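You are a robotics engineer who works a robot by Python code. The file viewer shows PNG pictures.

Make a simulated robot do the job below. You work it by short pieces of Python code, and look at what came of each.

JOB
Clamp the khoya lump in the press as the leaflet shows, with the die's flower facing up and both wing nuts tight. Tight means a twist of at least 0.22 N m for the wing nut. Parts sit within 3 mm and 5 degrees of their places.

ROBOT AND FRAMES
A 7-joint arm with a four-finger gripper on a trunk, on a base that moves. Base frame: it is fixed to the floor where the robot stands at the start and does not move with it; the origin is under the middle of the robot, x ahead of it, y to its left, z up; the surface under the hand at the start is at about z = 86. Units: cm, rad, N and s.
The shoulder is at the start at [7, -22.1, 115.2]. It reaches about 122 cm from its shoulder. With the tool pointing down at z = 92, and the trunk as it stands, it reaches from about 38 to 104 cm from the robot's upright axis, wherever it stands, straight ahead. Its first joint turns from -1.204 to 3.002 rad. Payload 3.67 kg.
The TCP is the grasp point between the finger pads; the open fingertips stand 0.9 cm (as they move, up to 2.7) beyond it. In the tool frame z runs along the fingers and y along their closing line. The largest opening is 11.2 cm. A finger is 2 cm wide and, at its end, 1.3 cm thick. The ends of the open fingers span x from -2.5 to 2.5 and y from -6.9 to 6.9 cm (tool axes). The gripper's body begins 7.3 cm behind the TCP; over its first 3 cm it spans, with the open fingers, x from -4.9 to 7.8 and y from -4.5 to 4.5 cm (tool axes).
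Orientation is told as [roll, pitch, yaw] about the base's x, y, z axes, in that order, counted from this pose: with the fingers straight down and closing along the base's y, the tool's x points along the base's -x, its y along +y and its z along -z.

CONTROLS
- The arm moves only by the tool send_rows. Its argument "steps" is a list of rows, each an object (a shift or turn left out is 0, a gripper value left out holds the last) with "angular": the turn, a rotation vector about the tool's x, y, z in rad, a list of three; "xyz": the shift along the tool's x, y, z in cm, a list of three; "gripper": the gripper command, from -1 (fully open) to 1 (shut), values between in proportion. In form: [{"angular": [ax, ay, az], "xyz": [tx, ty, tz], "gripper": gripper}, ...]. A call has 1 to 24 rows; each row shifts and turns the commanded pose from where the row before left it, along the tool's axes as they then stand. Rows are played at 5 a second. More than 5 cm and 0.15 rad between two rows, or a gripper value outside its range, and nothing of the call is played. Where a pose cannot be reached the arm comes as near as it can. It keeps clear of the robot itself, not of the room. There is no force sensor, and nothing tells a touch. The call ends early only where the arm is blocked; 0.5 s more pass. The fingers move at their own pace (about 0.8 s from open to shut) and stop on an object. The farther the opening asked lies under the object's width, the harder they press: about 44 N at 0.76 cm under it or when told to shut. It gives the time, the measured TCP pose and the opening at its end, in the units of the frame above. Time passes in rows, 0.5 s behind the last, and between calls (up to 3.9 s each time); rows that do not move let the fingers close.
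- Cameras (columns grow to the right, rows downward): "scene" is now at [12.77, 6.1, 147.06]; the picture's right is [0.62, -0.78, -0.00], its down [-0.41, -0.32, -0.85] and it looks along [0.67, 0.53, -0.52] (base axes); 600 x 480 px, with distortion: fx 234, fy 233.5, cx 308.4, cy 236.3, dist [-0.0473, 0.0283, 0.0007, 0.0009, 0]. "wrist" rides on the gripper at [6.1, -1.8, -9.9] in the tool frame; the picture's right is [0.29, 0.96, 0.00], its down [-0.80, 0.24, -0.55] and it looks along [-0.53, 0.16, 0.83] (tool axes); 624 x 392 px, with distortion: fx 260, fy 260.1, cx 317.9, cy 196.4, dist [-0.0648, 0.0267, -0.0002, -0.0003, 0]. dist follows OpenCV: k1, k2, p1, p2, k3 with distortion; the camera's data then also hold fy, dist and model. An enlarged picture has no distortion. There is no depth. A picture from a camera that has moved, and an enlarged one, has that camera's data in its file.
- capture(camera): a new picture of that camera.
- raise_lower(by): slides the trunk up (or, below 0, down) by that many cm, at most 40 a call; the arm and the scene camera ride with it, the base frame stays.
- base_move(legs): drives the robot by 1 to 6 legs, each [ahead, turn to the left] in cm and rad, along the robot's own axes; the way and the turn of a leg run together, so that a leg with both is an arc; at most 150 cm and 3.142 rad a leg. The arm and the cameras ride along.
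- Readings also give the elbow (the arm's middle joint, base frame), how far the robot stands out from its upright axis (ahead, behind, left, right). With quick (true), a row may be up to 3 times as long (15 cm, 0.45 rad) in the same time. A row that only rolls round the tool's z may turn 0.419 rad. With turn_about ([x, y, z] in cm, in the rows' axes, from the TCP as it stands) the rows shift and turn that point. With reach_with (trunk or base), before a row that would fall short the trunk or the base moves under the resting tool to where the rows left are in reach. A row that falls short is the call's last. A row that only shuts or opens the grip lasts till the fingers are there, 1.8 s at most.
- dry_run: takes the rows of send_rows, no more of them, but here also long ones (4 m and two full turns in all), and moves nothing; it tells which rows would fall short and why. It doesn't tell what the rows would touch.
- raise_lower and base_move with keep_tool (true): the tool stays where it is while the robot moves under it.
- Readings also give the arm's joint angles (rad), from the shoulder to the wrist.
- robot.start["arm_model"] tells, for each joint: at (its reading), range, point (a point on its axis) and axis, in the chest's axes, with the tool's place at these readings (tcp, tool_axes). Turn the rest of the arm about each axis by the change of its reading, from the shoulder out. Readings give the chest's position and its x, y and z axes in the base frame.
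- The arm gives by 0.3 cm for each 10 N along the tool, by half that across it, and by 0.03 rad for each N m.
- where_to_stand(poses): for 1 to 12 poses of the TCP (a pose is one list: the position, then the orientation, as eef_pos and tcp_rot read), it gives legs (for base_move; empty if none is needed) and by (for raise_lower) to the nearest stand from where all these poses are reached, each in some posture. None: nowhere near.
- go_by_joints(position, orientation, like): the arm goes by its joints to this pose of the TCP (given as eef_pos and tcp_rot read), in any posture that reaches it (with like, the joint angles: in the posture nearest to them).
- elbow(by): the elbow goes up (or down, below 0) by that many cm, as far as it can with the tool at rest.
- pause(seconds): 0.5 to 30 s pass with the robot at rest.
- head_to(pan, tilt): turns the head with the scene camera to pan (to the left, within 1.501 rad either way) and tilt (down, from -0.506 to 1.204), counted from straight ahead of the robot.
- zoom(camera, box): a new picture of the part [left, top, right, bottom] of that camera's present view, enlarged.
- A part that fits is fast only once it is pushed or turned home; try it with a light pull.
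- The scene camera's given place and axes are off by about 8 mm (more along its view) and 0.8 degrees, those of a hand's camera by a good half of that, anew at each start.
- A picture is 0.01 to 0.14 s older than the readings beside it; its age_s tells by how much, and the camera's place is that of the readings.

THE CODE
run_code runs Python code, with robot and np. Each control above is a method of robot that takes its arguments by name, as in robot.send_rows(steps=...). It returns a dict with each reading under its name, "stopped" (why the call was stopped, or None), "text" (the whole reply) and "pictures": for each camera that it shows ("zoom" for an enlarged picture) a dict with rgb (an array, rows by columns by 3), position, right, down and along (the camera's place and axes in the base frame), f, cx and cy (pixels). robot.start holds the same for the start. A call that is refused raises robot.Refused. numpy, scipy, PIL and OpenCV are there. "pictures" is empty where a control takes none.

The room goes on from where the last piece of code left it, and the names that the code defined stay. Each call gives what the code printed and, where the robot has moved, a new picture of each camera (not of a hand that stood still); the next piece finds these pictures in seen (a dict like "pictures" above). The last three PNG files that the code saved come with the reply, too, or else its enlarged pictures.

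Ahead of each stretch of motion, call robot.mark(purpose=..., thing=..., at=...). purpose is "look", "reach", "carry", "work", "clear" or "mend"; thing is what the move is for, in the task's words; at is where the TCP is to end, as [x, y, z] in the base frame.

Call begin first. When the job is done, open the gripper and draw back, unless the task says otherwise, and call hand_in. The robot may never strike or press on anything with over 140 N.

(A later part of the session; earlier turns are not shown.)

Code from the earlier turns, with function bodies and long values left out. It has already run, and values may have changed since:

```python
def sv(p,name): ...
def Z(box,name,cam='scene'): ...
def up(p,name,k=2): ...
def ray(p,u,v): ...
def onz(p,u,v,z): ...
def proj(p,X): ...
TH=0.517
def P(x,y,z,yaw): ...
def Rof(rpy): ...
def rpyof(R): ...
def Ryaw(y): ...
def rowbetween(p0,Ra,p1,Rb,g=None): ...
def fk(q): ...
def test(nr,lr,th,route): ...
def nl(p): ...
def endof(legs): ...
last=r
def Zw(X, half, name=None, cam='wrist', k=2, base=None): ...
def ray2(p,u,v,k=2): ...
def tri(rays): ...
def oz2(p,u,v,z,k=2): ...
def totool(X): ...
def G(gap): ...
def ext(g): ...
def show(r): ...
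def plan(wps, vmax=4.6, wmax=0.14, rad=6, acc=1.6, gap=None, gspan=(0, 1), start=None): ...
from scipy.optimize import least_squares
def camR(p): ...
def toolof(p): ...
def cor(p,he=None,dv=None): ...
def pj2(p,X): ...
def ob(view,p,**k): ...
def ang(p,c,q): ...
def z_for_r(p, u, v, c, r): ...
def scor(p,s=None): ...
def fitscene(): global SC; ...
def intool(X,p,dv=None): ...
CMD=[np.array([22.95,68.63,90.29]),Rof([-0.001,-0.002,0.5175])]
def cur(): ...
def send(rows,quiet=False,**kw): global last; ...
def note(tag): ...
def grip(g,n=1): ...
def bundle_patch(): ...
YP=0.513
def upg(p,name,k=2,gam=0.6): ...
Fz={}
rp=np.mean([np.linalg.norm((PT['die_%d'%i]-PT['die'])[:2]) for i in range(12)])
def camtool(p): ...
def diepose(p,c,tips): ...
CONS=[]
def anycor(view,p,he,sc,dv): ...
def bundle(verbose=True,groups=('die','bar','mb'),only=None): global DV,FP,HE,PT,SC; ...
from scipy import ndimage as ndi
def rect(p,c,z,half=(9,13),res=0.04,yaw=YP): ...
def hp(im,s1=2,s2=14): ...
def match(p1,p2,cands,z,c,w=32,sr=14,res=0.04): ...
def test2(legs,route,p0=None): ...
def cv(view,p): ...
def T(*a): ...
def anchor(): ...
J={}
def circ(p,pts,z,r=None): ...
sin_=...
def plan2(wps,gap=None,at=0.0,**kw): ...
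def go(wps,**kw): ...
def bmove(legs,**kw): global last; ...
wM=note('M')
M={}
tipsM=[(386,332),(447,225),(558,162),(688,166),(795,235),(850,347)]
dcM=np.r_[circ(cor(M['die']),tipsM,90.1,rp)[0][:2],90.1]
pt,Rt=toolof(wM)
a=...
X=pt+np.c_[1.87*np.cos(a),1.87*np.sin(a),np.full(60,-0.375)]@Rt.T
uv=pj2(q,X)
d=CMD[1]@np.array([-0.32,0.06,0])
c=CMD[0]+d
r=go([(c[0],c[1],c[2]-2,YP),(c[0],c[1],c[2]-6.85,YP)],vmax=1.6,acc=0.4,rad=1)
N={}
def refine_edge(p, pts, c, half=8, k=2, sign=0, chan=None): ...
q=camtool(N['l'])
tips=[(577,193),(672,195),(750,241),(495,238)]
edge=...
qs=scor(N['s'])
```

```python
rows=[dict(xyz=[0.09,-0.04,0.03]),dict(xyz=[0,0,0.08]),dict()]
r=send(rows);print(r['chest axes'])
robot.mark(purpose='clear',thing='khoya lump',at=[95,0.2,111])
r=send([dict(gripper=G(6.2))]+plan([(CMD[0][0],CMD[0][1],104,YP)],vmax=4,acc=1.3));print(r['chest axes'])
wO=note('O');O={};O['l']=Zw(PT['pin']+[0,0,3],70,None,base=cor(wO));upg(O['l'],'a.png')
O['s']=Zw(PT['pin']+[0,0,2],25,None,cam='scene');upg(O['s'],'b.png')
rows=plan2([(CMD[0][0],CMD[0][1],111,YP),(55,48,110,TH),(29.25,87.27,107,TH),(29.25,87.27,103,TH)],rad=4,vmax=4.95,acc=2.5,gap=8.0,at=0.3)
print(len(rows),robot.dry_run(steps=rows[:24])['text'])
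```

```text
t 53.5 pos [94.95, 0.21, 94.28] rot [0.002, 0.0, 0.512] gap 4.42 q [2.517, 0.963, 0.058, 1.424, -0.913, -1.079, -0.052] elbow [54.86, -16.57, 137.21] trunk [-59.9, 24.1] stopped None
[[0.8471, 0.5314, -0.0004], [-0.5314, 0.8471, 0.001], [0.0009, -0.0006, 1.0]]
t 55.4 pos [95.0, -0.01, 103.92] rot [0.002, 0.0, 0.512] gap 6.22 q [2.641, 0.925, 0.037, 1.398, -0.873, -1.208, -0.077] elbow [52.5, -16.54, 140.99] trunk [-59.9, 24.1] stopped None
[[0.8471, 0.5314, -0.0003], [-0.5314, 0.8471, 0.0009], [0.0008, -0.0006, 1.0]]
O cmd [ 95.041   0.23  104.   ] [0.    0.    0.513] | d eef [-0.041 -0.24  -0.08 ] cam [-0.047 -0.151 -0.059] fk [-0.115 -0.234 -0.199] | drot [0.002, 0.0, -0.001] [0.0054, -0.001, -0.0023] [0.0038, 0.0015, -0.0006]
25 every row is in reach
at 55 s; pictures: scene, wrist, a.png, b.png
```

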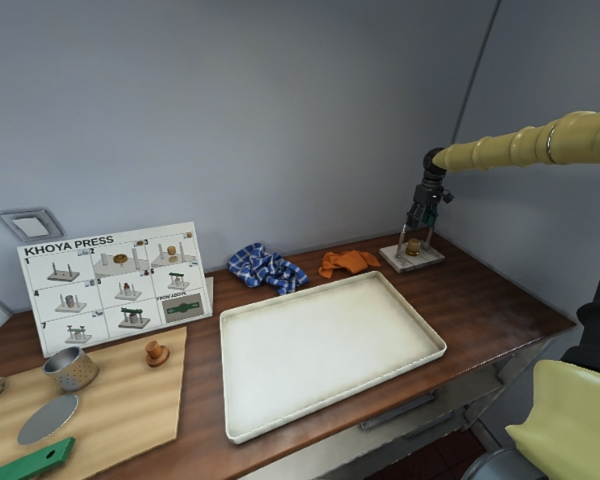

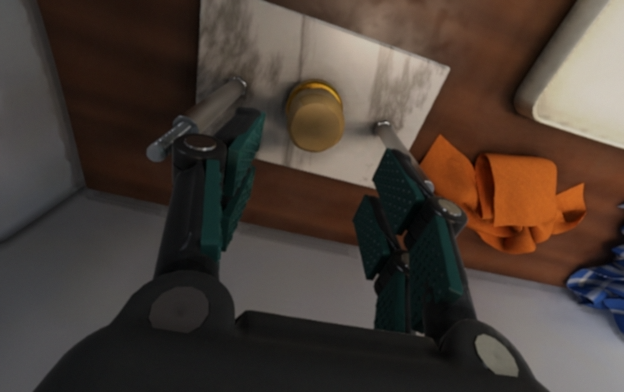

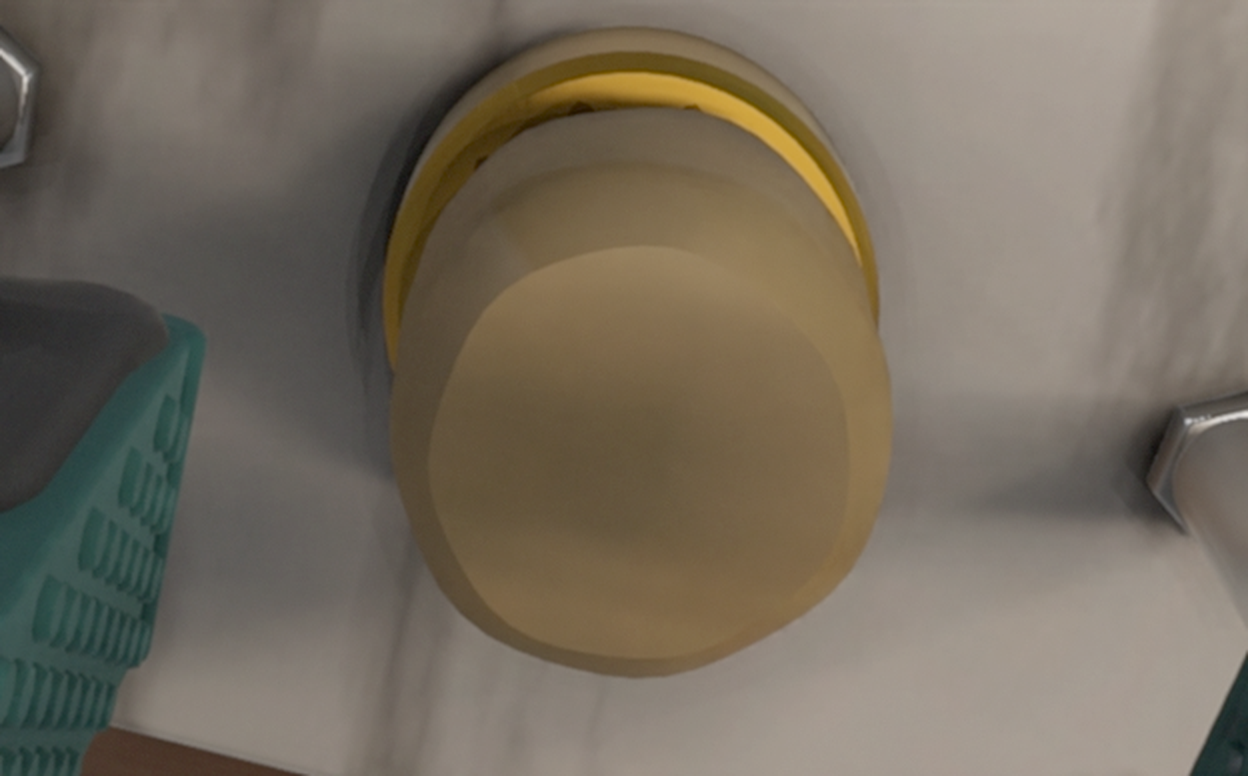

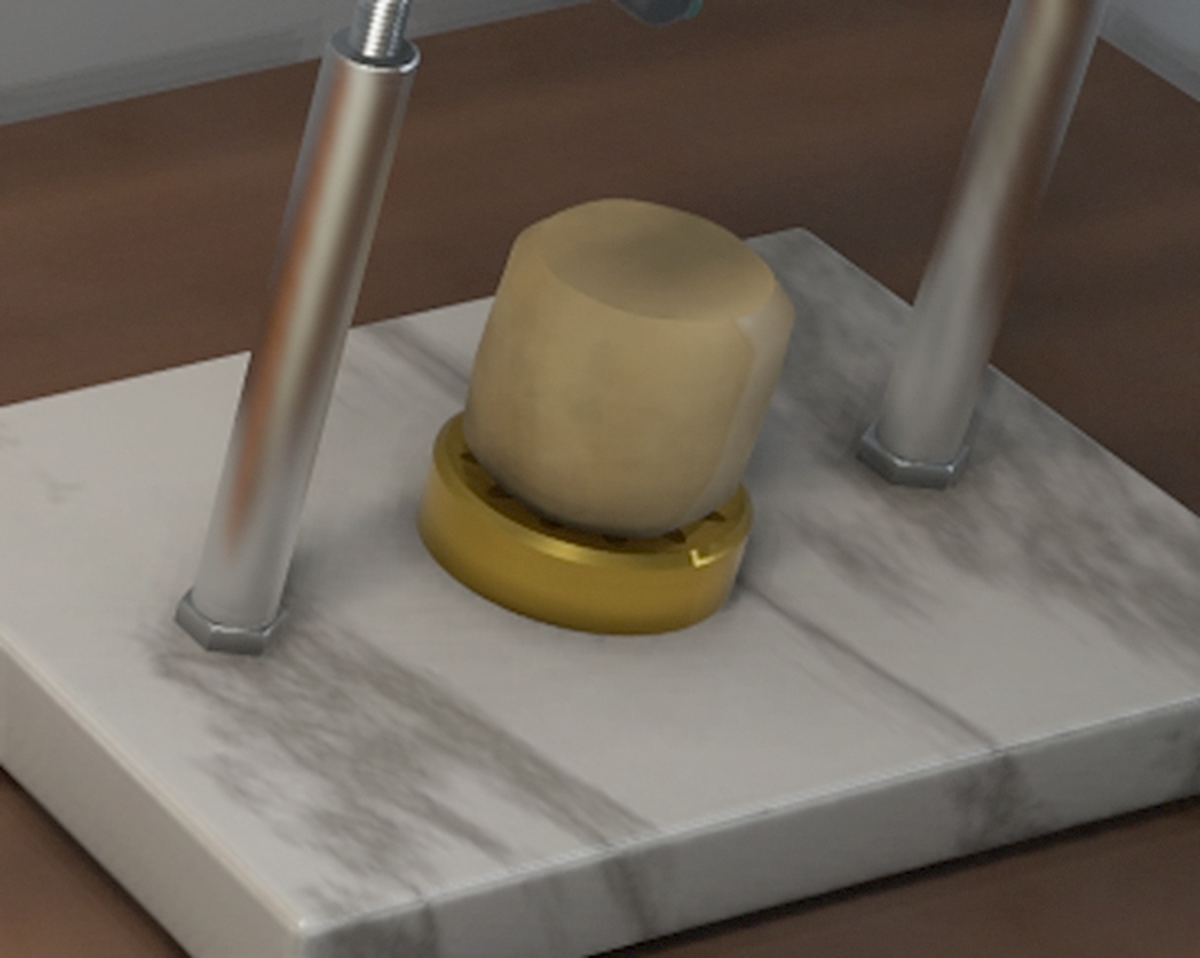

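```python
O['pr']=Z([130,0,460,207],'c.png','wrist');upg(O['pr'],'c.png')
lt=[(645,246),(720,265),(790,320),(840,400),(848,480),(825,560),(760,620),(670,657),(580,652),(500,615),(450,545),(429,455),(450,365),(490,303),(560,263)]
q=cor(O['l'])
for z in (94.3,94.5,94.7): print(z,circ(q,lt,z))
de=refine_edge(O['l'],[(630,72),(570,82),(690,79),(750,108),(800,155),(835,205),(855,255)],(630,300),half=5,sign=-1)
print(circ(q,de,90.1,2.405))
robot.mark(purpose='reach',thing='sleeve',at=[29.25,87.27,94.7])
rows=plan2([(CMD[0][0],CMD[0][1],110,YP),(55,48,110,TH),(29.25,87.27,105,TH)],rad=4,vmax=4.95,acc=2.2,gap=8.0,at=0.3)
print(len(rows));r=send(rows);wP=note('P');print(r['chest axes'])
Pz={};Pz['s']=Zw(np.array([29.25,87.27,95.5]),80,'a.png',base=cor(wP))
```

```text
94.3 (array([94.939,  0.159,  1.875]), np.float64(0.023550384526757714))
94.5 (array([94.891,  0.108,  1.856]), np.float64(0.023309172546129495))
94.7 (array([94.843,  0.057,  1.837]), np.float64(0.023067960565498886))
(array([94.907,  0.072,  2.   ]), np.float64(0.010116498995253145))
25
t 61.4 pos [30.41, 85.56, 105.21] rot [-0.002, 0.0, 0.519] gap 8.01 q [2.36, -0.284, 0.951, 1.466, -0.557, -1.052, 1.234] elbow [36.26, 42.8, 148.69] trunk [-59.9, 24.1] stopped None
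t 62.2 pos [29.2, 87.26, 105.07] rot [-0.001, 0.0, 0.519] gap 8.01 q [2.313, -0.298, 0.993, 1.417, -0.613, -1.089, 1.274] elbow [36.84, 44.0, 146.8] trunk [-59.9, 24.1] stopped None
P cmd [ 29.25  87.27 105.  ] [0.    0.    0.517] | d eef [-0.05 -0.01  0.07] cam [-0.007 -0.176  0.038] fk [-0.158 -0.034  0.061] | drot [-0.001, 0.0, 0.002] [-0.0001, -0.0022, 0.0018] [0.0002, -0.0015, 0.003]
[[0.8472, 0.5313, 0.0001], [-0.5313, 0.8472, 0.0005], [0.0002, -0.0005, 1.0]]
at 62 s; pictures: scene, wrist, c.png, a.png
```

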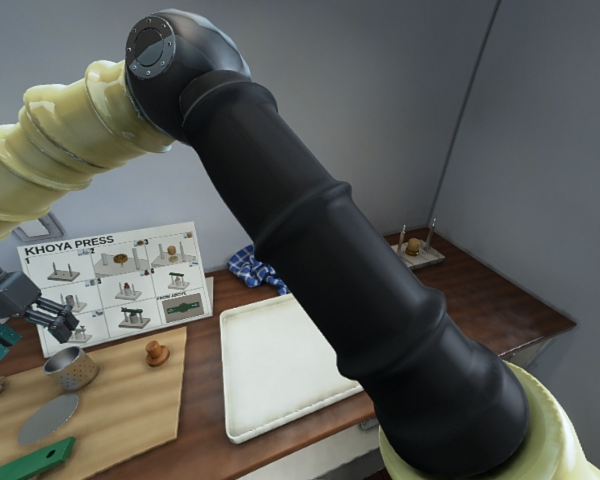

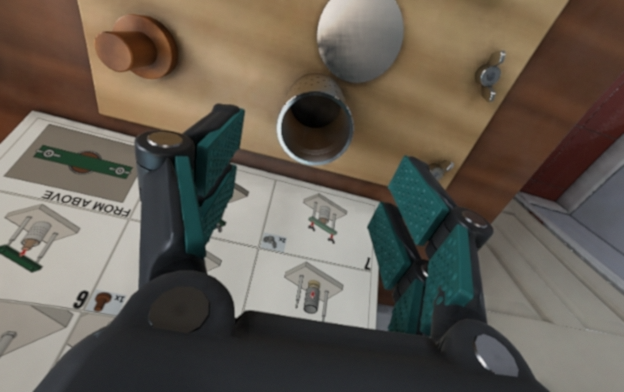

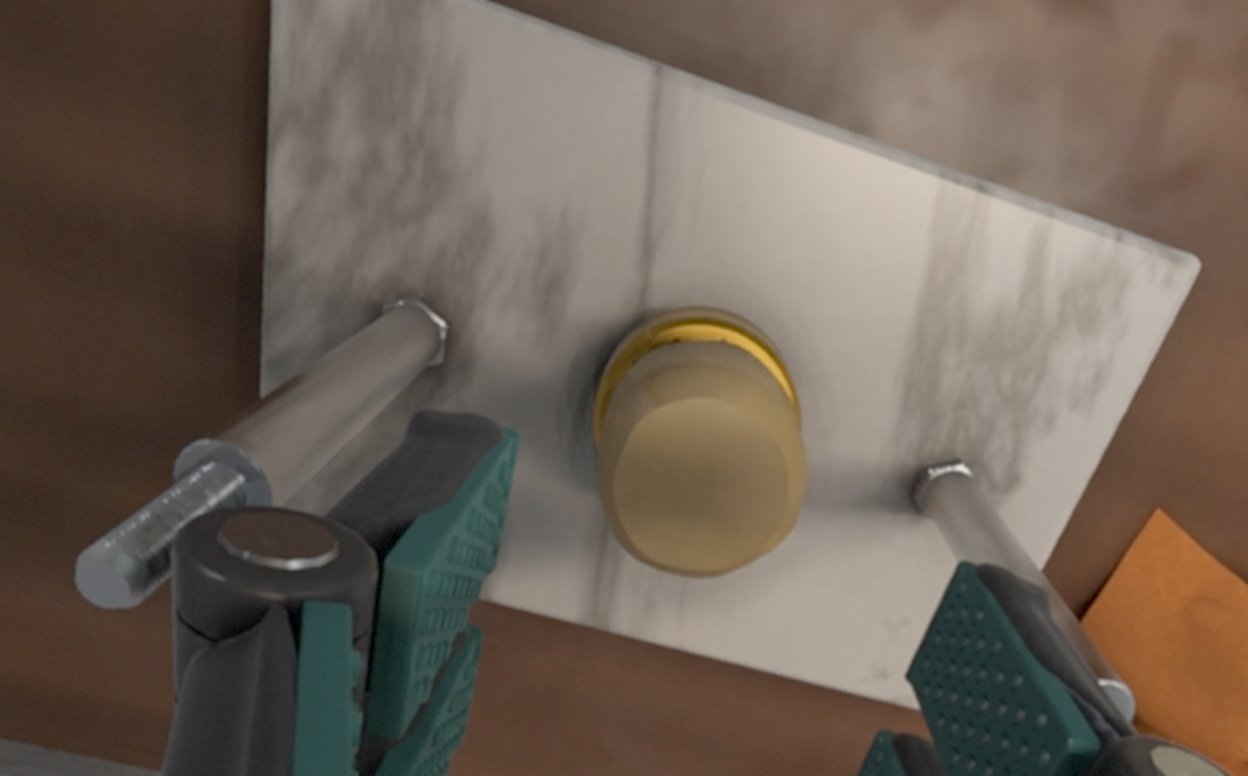

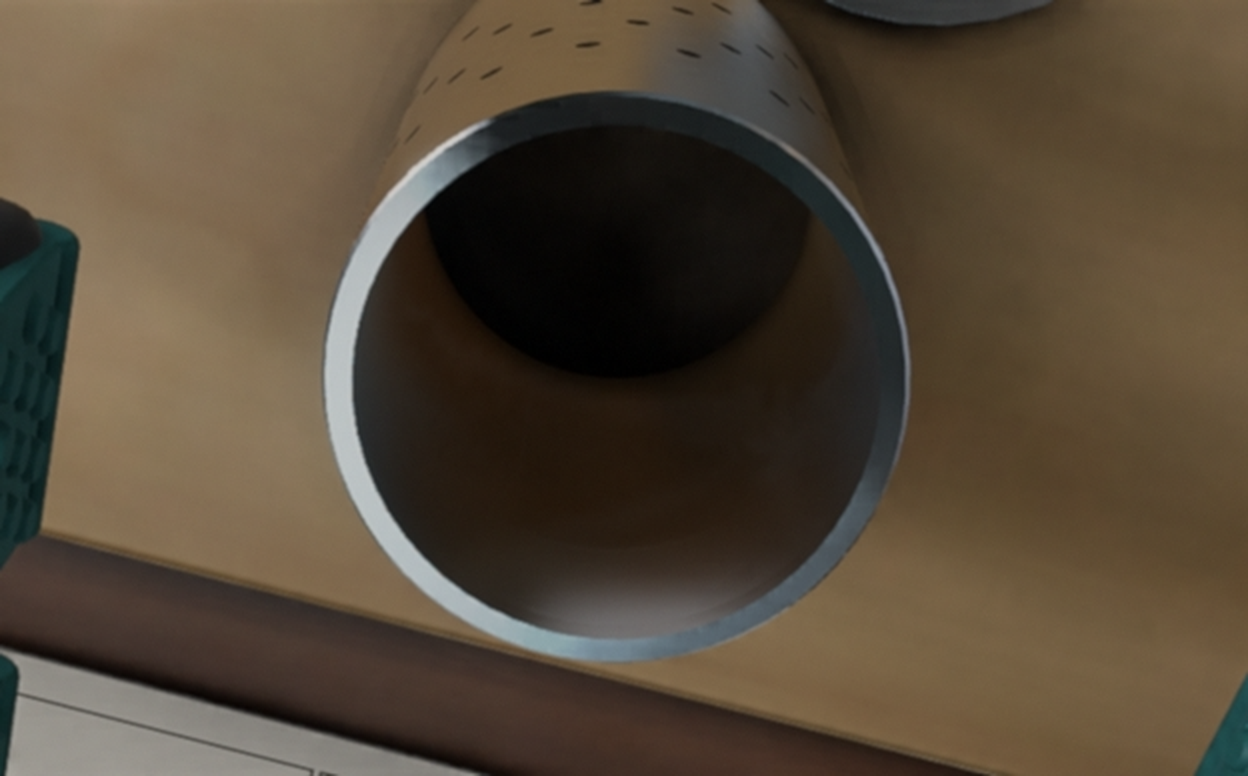

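```python
def circ_multi(data,x0,r=None):
    def res(x): return np.concatenate([np.linalg.norm(np.array([oz2(p,u,v,x[2])[:2] for u,v in pts])-x[:2],axis=1)-(x[3] if r is None else r) for p,pts in data])
    s=least_squares(res,x0);return s.x,np.std(s.fun)
def ring_pts(p,c,r,angs,half=10,sign=0):
    X=np.array(c)+np.c_[r*np.cos(angs),r*np.sin(angs),0*angs];return refine_edge(p,pj2(p,X),pj2(p,c)[0],half=half,sign=sign)
sP=refine_edge(Pz['s'],[(353,380),(372,280),(425,208),(500,152),(620,126),(720,145),(810,213),(860,450),(830,530),(760,598),(620,638),(520,618),(430,555),(372,470)],(616,382),half=8,sign=1)
sJ=refine_edge(J['s'],sin_,(645,368),half=6,sign=1)
xs,e=circ_multi([(cor(Pz['s']),sP),(cv('J',J['s']),sJ)],[29.25,87.27,95.5,2.65]);print(xs,e,circ(cor(Pz['s']),sP,95.5))
print('inner bottom',z_for_r(cor(Pz['s']),618,378,xs,xs[3]))
sc_=circ(cor(Pz['s']),sP,xs[2])[0];d=np.r_[sc_[:2],xs[2]]-toolof(wP)[0];tg=CMD[0]+d
print(tg)
rows=plan2([(tg[0],tg[1],100,TH),(tg[0],tg[1],tg[2]-0.8,TH)],vmax=3,acc=1.0,rad=2)
t=robot.dry_run(steps=rows)['text'];print(t)
if t.startswith('every'):
    r=send(rows);r=send([dict(gripper=G(5.1)),dict(),dict()])
    wQ=note('Q');Q={};Q['s']=Z([205,100,425,300],'a.png','wrist');up(Q['s'],'a.png')
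```

```text
[29.361 87.325 95.432  2.687] 0.044414209452219314 (array([29.366, 87.262,  2.67 ]), np.float64(0.0087892806242968))
inner bottom [np.float64(102.38039234910717), np.float64(87.0015689563771)]
[29.39  87.456 95.394]
every row is in reach
t 64.5 pos [29.45, 87.46, 94.69] rot [-0.001, 0.0, 0.519] gap 8.01 q [2.182, -0.328, 0.946, 1.44, -0.731, -0.984, 1.344] elbow [39.12, 47.01, 141.11] trunk [-59.9, 24.1] stopped None
t 65.6 pos [29.31, 87.47, 94.59] rot [-0.002, 0.0, 0.519] gap 5.85 q [2.182, -0.33, 0.946, 1.442, -0.731, -0.984, 1.344] elbow [39.12, 47.01, 141.11] trunk [-59.9, 24.1] stopped None
Q cmd [29.39  87.456 94.594] [0.    0.    0.517] | d eef [-0.08   0.014 -0.004] cam [ 0.019 -0.071 -0.013] fk [-0.101 -0.089 -0.082] | drot [-0.002, 0.0, 0.002] [-0.0015, -0.0016, 0.0009] [-0.0017, 0.0004, 0.0037]
at 66 s; pictures: scene, wrist, a.png
```

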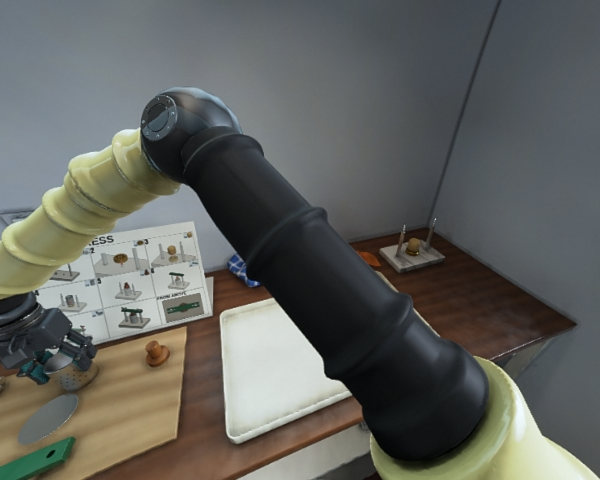

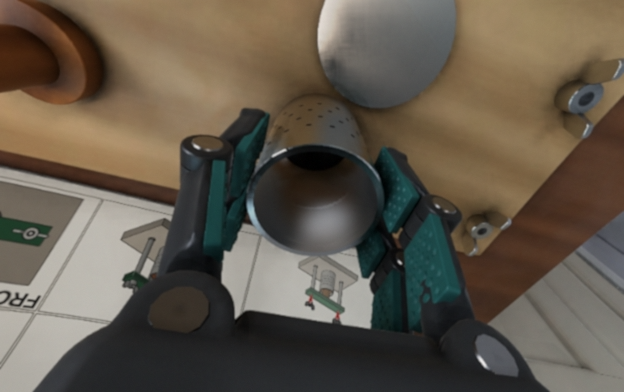

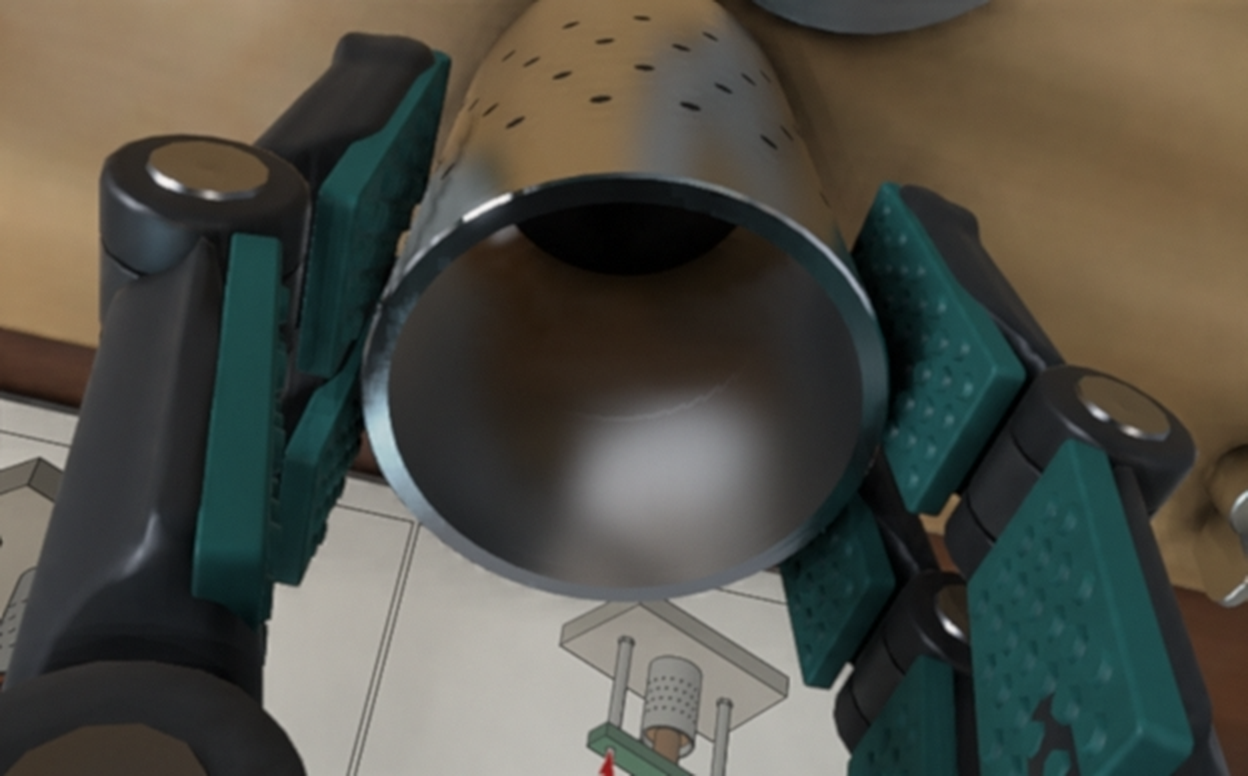

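```python
Q['n1']=Z([445,195,545,258+10],'b.png','wrist');up(Q['n1'],'b.png')
Q['n2']=Z([500,50,624,145],'c.png','wrist');up(Q['n2'],'c.png')
angs=np.linspace(0,2*np.pi,24,endpoint=False)
def sleeve_in_tool(p):
    q=camtool(p);c=np.array([0,0,-0.8]);pts=ring_pts(p=q,c=c,r=2.67,angs=angs,half=12,sign=0)
    return q,pts
sQ=refine_edge(Q['s'],[(389,395),(405,315),(455,250),(530,215),(620,203),(720,218),(800,268),(850,335),(862,400),(845,465),(790,535),(710,577),(630,587),(540,572),(460,527),(408,462)],(625,395),half=6)
print(circ_multi([(camtool(Q['s']),sQ)],[0,0,-0.8,2.67],r=2.67),circ(camtool(Q['s']),sQ,-0.85))
robot.mark(purpose='carry',thing='sleeve',at=[94.9,0.05,96.3])
r=go([(CMD[0][0],CMD[0][1],106,TH),(52,52,114.5,TH),(91,4.6,114.5,YP)],rad=5,vmax=4.9,acc=1.4)
print(r['chest axes'])
```

```text
(array([ 0.113,  0.014, -0.878,  2.67 ]), np.float64(0.008832593302250362)) (array([0.093, 0.02 , 2.678]), np.float64(0.00886017896054327))
26 rows
t 71.0 pos [88.47, 7.47, 114.27] rot [0.002, 0.0, 0.52] gap 5.85 q [2.695, 1.096, 0.461, 1.56, -1.148, -1.545, 0.237] elbow [50.89, -22.42, 136.41] trunk [-59.9, 24.1] stopped None
t 72.8 pos [90.54, 5.16, 114.69] rot [0.0, -0.001, 0.509] gap 5.85 q [2.676, 1.103, 0.463, 1.484, -1.155, -1.56, 0.173] elbow [51.27, -22.33, 135.73] trunk [-59.9, 24.1] stopped None
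[[0.8471, 0.5314, -0.0005], [-0.5314, 0.8471, 0.0005], [0.0007, -0.0001, 1.0]]
at 73 s; pictures: scene, wrist, b.png, c.png
```

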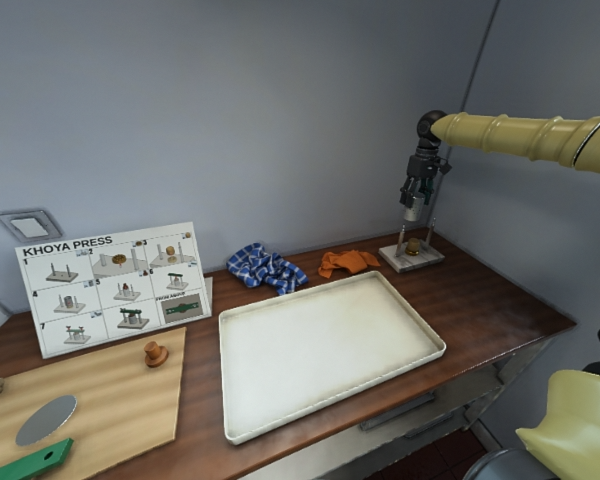

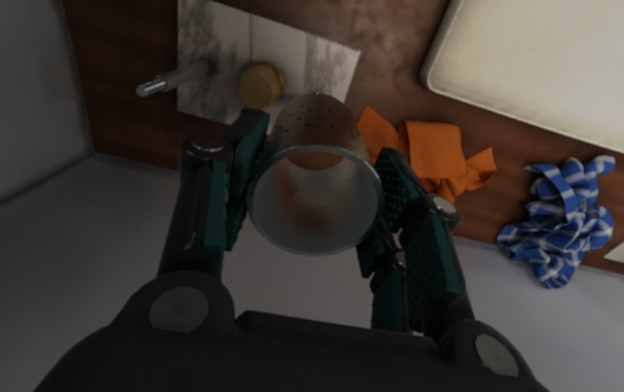

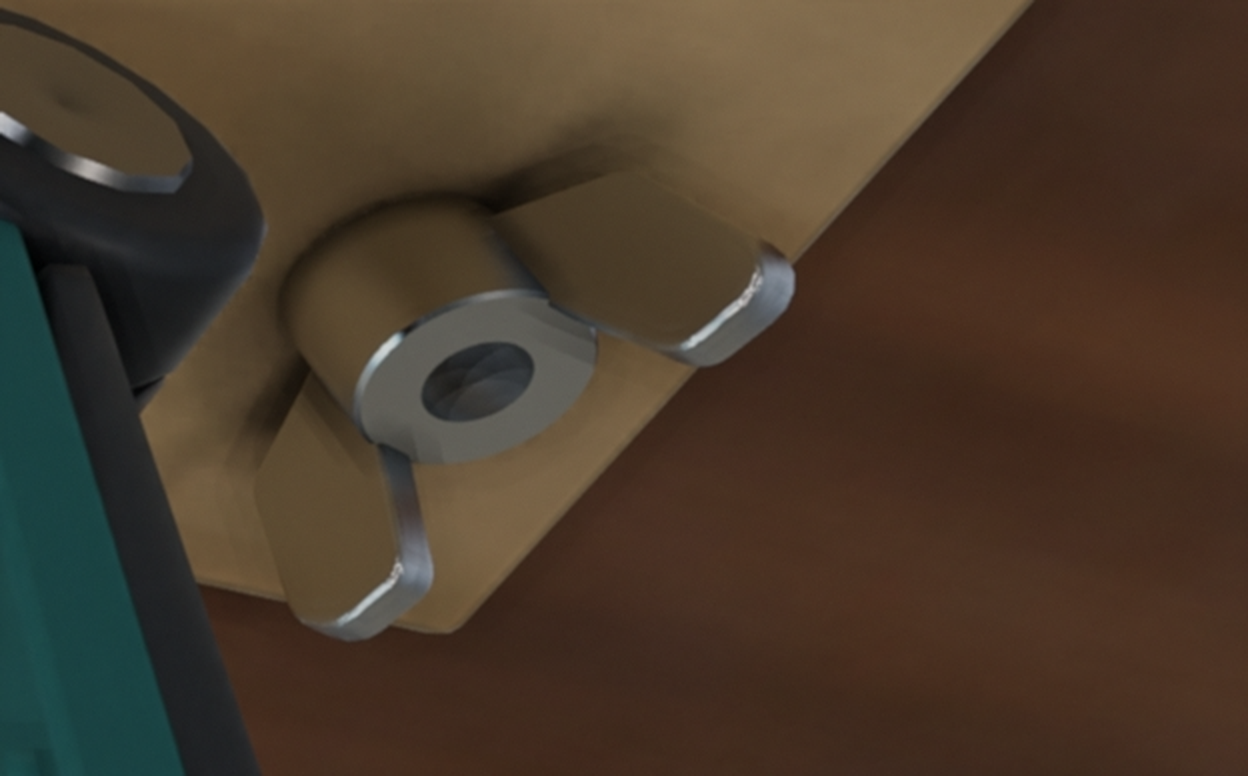

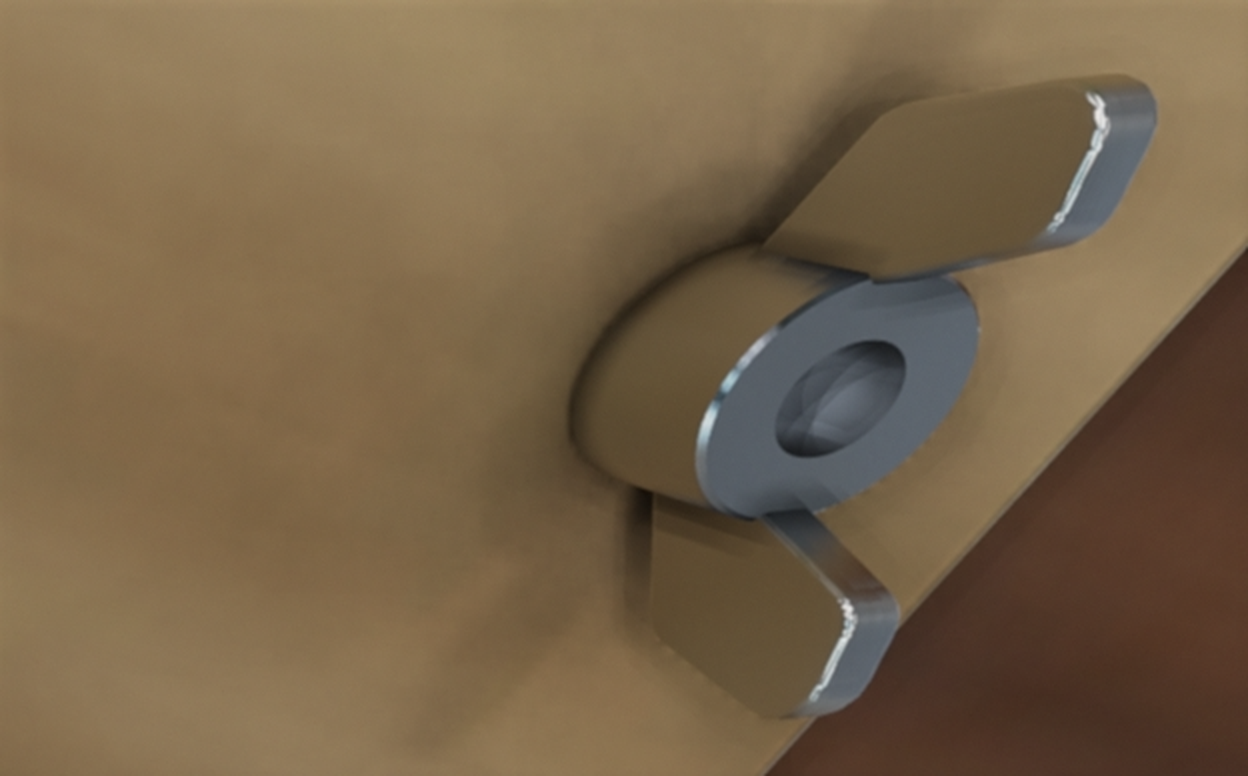

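```python
rb=np.array(last['robot x, y, heading'])
for dh in (-0.27,):
    t=test2([[0,dh]],[(94.9,0.05,114,YP),(94.9,0.05,96,YP),(94.9,0.05,110,YP),(60,40,108,TH),(36.94,72.6,102,TH),(36.94,72.6,92,TH)]);print(t)
if t.startswith('every'):
    r=bmove([[0,-0.27]],keep_tool=True);w=note('R0')
    r=go([(94.8,0.2,114,YP),(94.8,0.2,104.3,YP)],rad=3,vmax=3.5,acc=1.0);print(r['chest axes'])
    wR=note('R')
    Rz={};Rz['s']=Z([205,100,425,300],'a.png','wrist');upg(Rz['s'],'a.png')
    Rz['pr']=Z([130,0,460,207],'b.png','wrist');upg(Rz['pr'],'b.png')
    Rz['sc']=Zw(PT['pin']+[0,0,7],40,None,cam='scene');upg(Rz['sc'],'c.png')
```

```text
every row is in reach
t 76.0 pos [90.77, 5.02, 114.47] rot [-0.003, -0.001, 0.51] gap 5.85 q [2.346, 0.745, 0.672, 1.332, -0.97, -1.433, 0.072] elbow [48.78, -18.68, 141.12] trunk [-60.0, 24.0] stopped None
[-2.94, 23.65, 0.288] [[0.9576, 0.288, -0.0007], [-0.288, 0.9576, 0.0007], [0.0008, -0.0005, 1.0]]
R0 cmd [ 91.    4.6 114.5] [0.    0.    0.513] | d eef [-0.23  0.42 -0.03] cam [-0.316  0.275 -0.092] fk [-0.238  0.241 -0.138] | drot [-0.003, -0.001, -0.003] [-0.0021, -0.0028, -0.002] [-0.0017, -0.0026, -0.0015]
7 rows
t 78.5 pos [94.69, 0.18, 104.16] rot [-0.003, -0.003, 0.51] gap 5.85 q [2.215, 0.775, 0.641, 1.26, -0.998, -1.325, -0.017] elbow [51.53, -19.29, 135.85] trunk [-60.0, 24.0] stopped None
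[[0.9576, 0.2881, -0.0005], [-0.2881, 0.9576, 0.001], [0.0008, -0.0008, 1.0]]
R cmd [ 94.8   0.2 104.3] [0.    0.    0.513] | d eef [-0.11 -0.02 -0.14] cam [-0.112 -0.109 -0.326] fk [-0.155 -0.105 -0.002] | drot [-0.003, -0.003, -0.003] [-0.0004, -0.0016, -0.0025] [-0.0009, -0.0034, -0.0034]
at 79 s; pictures: scene, wrist, a.png, b.png, c.png
```

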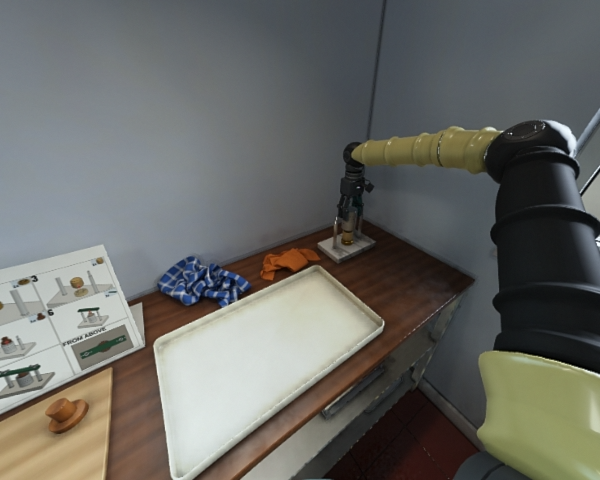

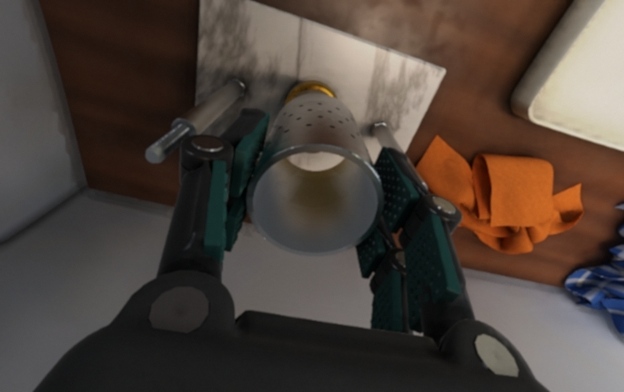

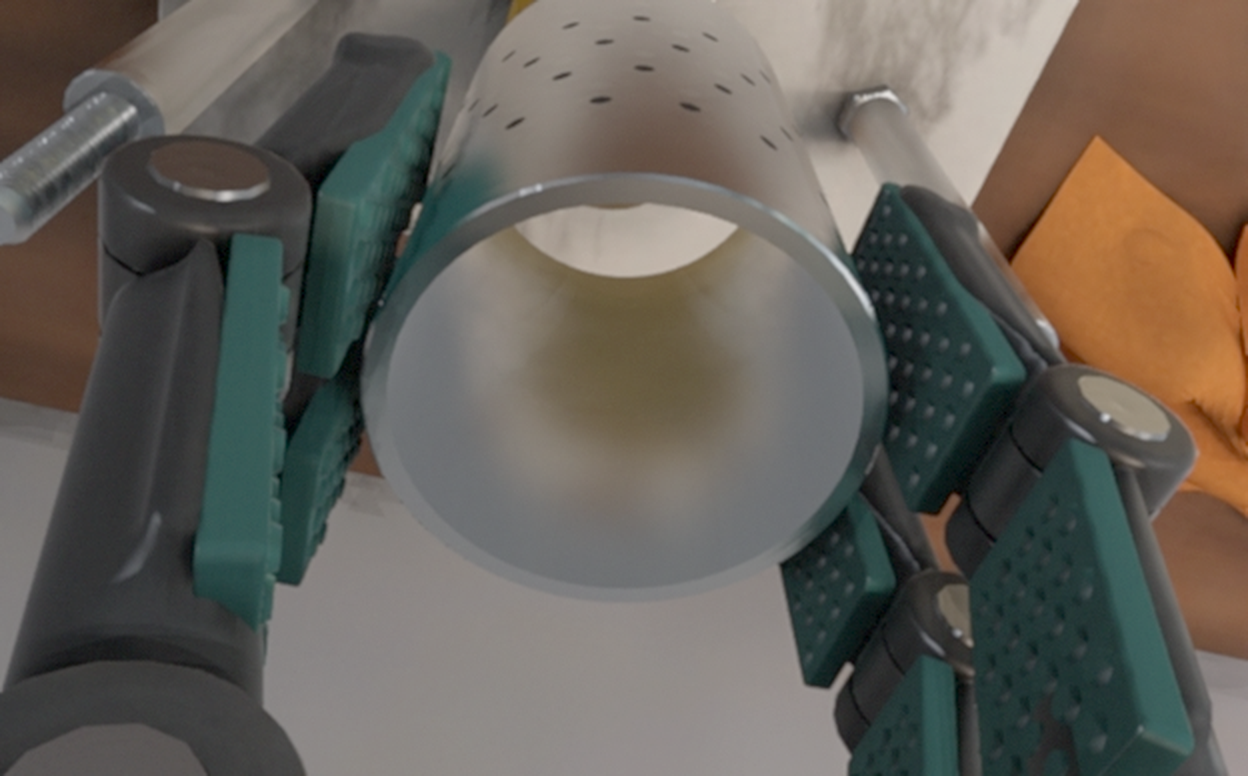

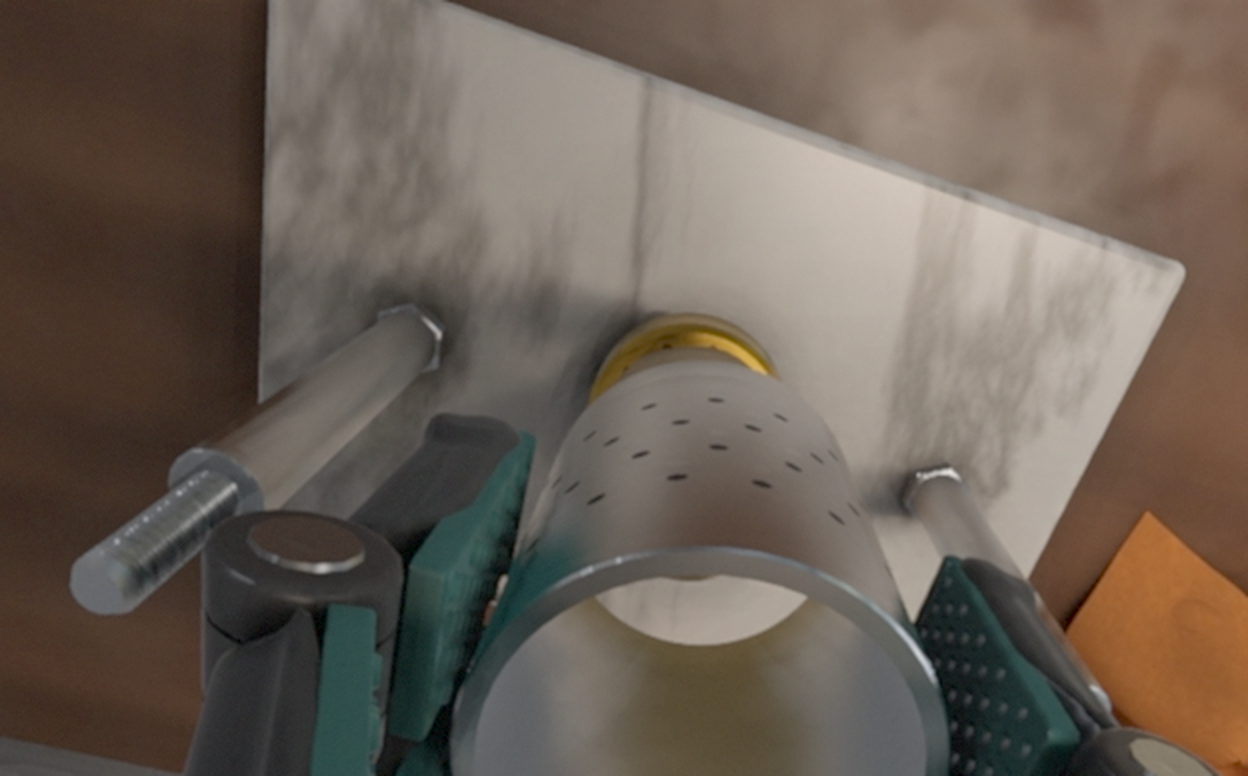

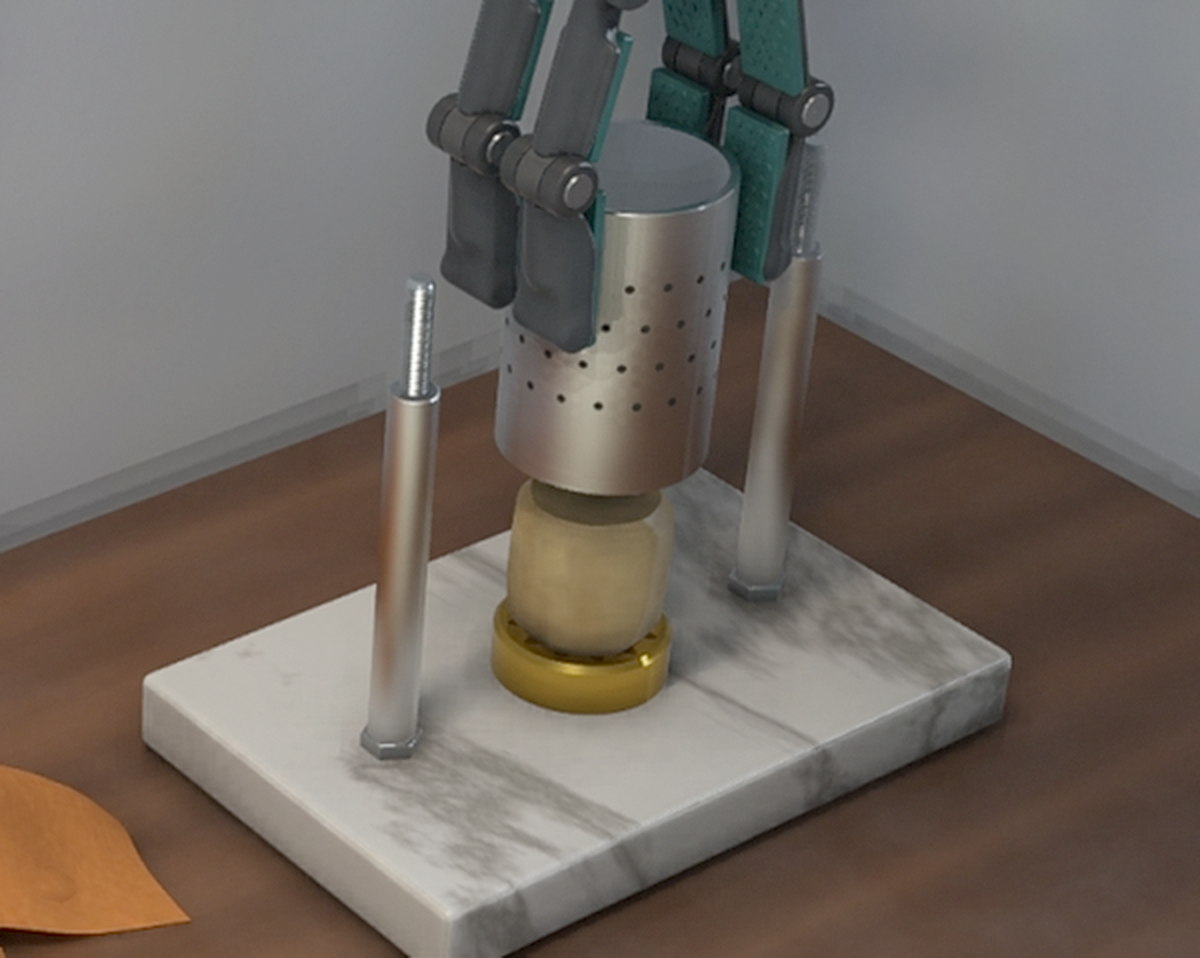

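```python
Rz['d']=Z([265,70,365,133],'a.png','wrist');upg(Rz['d'],'a.png')
Rz['b']=Z([265,130,365,193],'b.png','wrist');upg(Rz['b'],'b.png')
Rz['st']=Z([135,110,215,170],'c.png','wrist');upg(Rz['st'],'c.png')
```

```text
at 79 s; pictures: a.png, b.png, c.png
```

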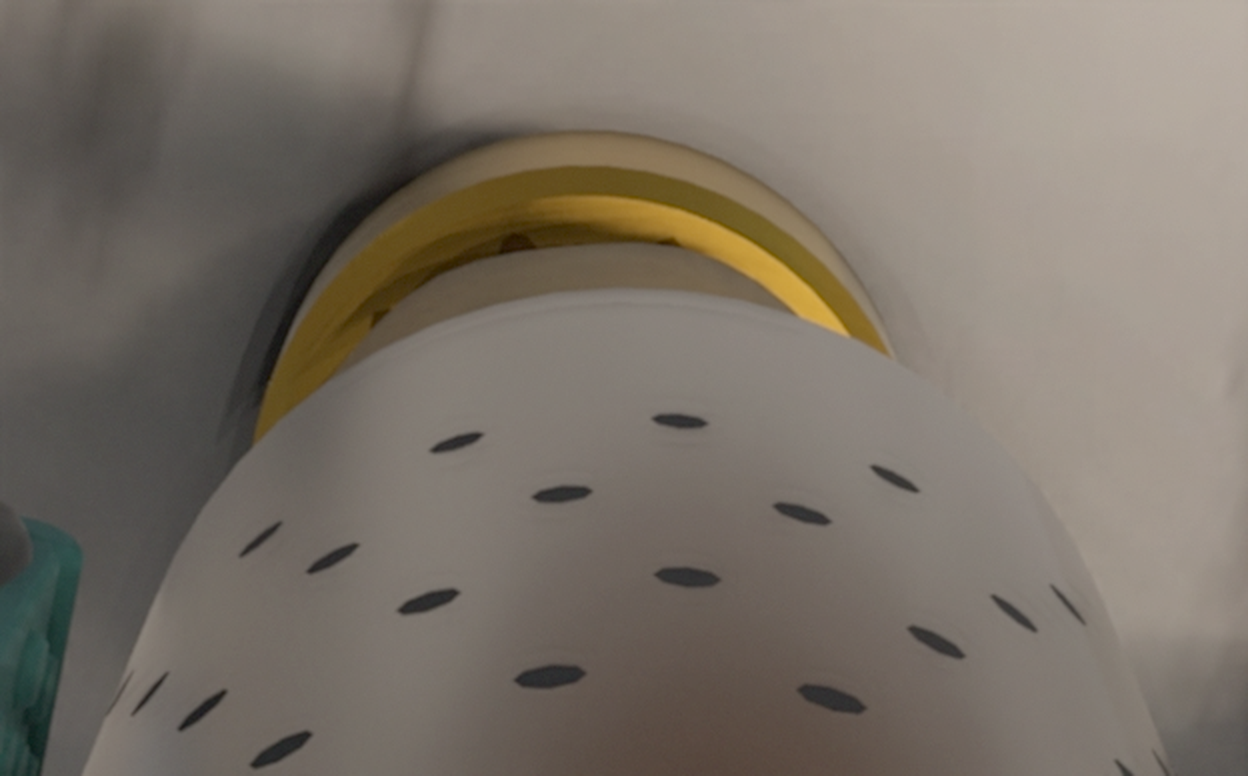

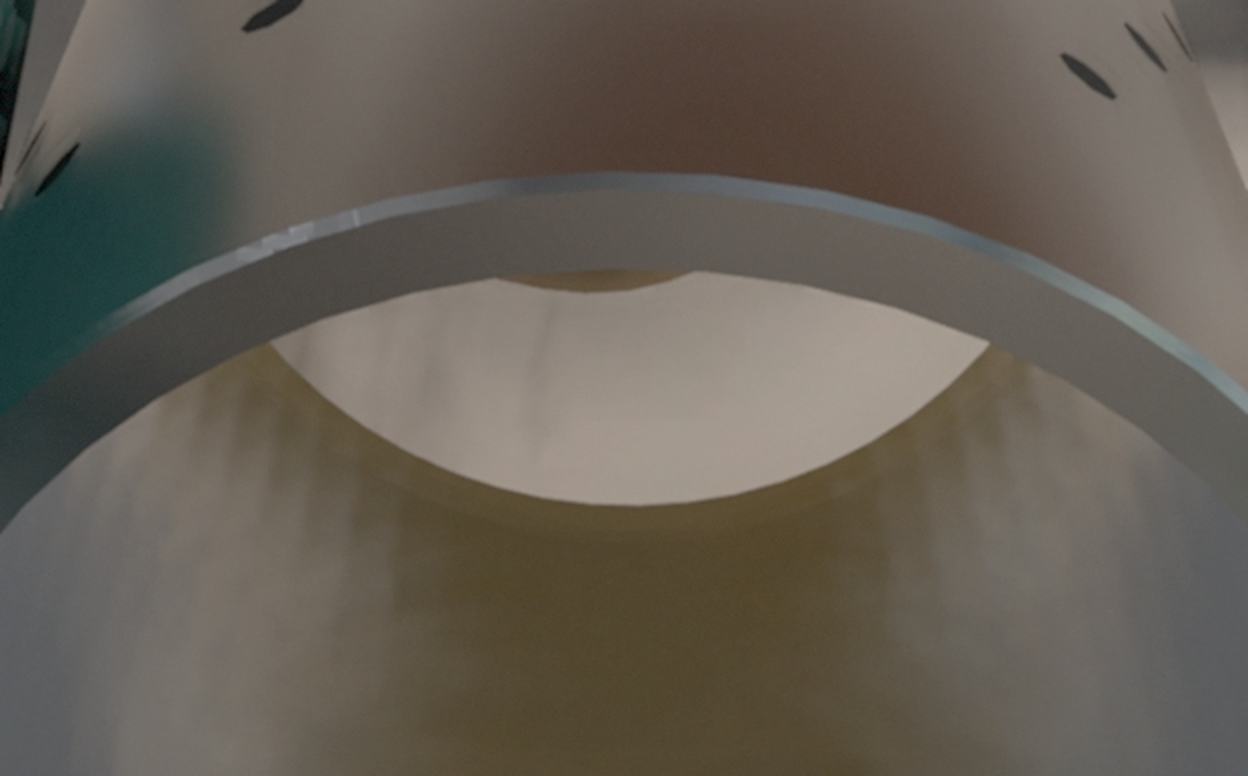

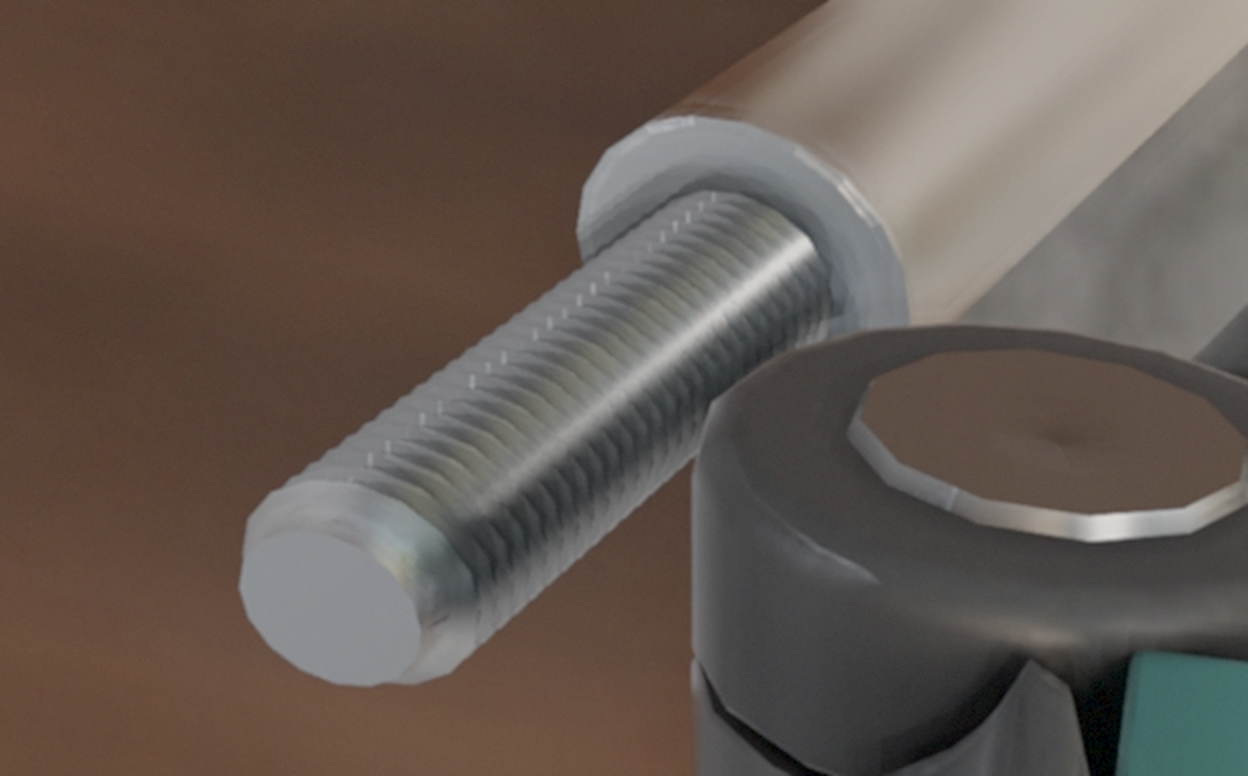

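```python
def fit_rings(items,x0):
    # items: (picture, points, radius, dz); returns centre x,y,z
    def res(x): return np.concatenate([np.linalg.norm(np.array([oz2(p,u,v,x[2]+dz)[:2] for u,v in pts])-x[:2],axis=1)-r for p,pts,r,dz in items])
    s=least_squares(res,x0);return s.x,np.std(s.fun)
bi=refine_edge(Rz['b'],[(280,351),(340,408),(420,457),(520,492),(635,505),(750,489),(850,453),(920,410),(980,352)],(630,100),half=8,sign=-1)
bo=refine_edge(Rz['d'],[(265,435),(330,380),(400,340),(500,304),(620,288),(720,298),(810,322),(880,352)],(620,700),half=8)
ro=2.67*(585/525.)
print('bottom',fit_rings([(camtool(Rz['b']),bi,2.67,0),(camtool(Rz['d']),bo,2.96,0)],[0,0,7.6]))
for z in (7.4,7.6,7.8): print(z,circ(camtool(Rz['b']),bi,z,2.67),circ(camtool(Rz['d']),bo,z,2.96))
d1=refine_edge(Rz['d'],[(530,200),(590,195),(660,203),(730,230),(790,272),(835,320)],(570,500),half=8,sign=-1)
d2=refine_edge(Rz['d'],[(300,330),(340,275),(400,222),(480,182),(580,166),(680,181),(760,217),(830,275),(875,335)],(570,500),half=8)
q=cor(Rz['d']);cD=None
for z in (89.9,90.07,90.25):
    s=least_squares(lambda x:np.r_[np.linalg.norm(np.array([oz2(q,u,v,z)[:2] for u,v in d1])-x,axis=1)-2.405,np.linalg.norm(np.array([oz2(q,u,v,z-0.15)[:2] for u,v in d2])-x,axis=1)-2.56],[94.9,0]);print(z,s.x,np.std(s.fun),intool(np.r_[s.x,z],wR))
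for z in (103.4,103.6,103.8):print('st2',oz2(cor(Rz['st']),330,607,z),PT['st2'])
print('corner',oz2(cor(Rz['pr']),1184,271,88.52),PT['mb_c1'])
print(wR['position'],CMD)
```

```text
bottom (array([0.148, 0.021, 7.429]), np.float64(0.0023215409096640953))
7.4 (array([0.164, 0.017, 2.   ]), np.float64(0.002913550424285009)) (array([0.153, 0.018, 2.   ]), np.float64(0.002217586085877262))
7.6 (array([0.055, 0.049, 2.   ]), np.float64(0.0028848814164431614)) (array([0.113, 0.025, 2.   ]), np.float64(0.0020984190684308615))
7.8 (array([-0.054,  0.082,  2.   ]), np.float64(0.007785235549367246)) (array([0.073, 0.032, 2.   ]), np.float64(0.0039319433740658645))
89.9 [94.946 -0.023] 0.011107002440954056 [-0.147 -0.221 14.074]
90.07 [94.925 -0.042] 0.008606337037316345 [-0.12  -0.227 13.904]
90.25 [94.903 -0.063] 0.006893772563337548 [-0.091 -0.234 13.724]
st2 [ 98.567  -6.329 103.4  ] [ 98.467  -6.302 103.61 ]
st2 [ 98.401  -6.299 103.6  ] [ 98.467  -6.302 103.61 ]
st2 [ 98.235  -6.268 103.8  ] [ 98.467  -6.302 103.61 ]
corner [83.77   5.903 88.52 ] [83.558  6.022 88.515]
[ 90.25  -4.47 113.88] [array([ 94.8,   0.2, 104.3]), array([[-0.871, -0.491, -0.   ],
       [-0.491,  0.871,  0.   ],
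       [ 0.   ,  0.   , -1.   ]])]
at 79 s; pictures: none, as the robot has not moved
```

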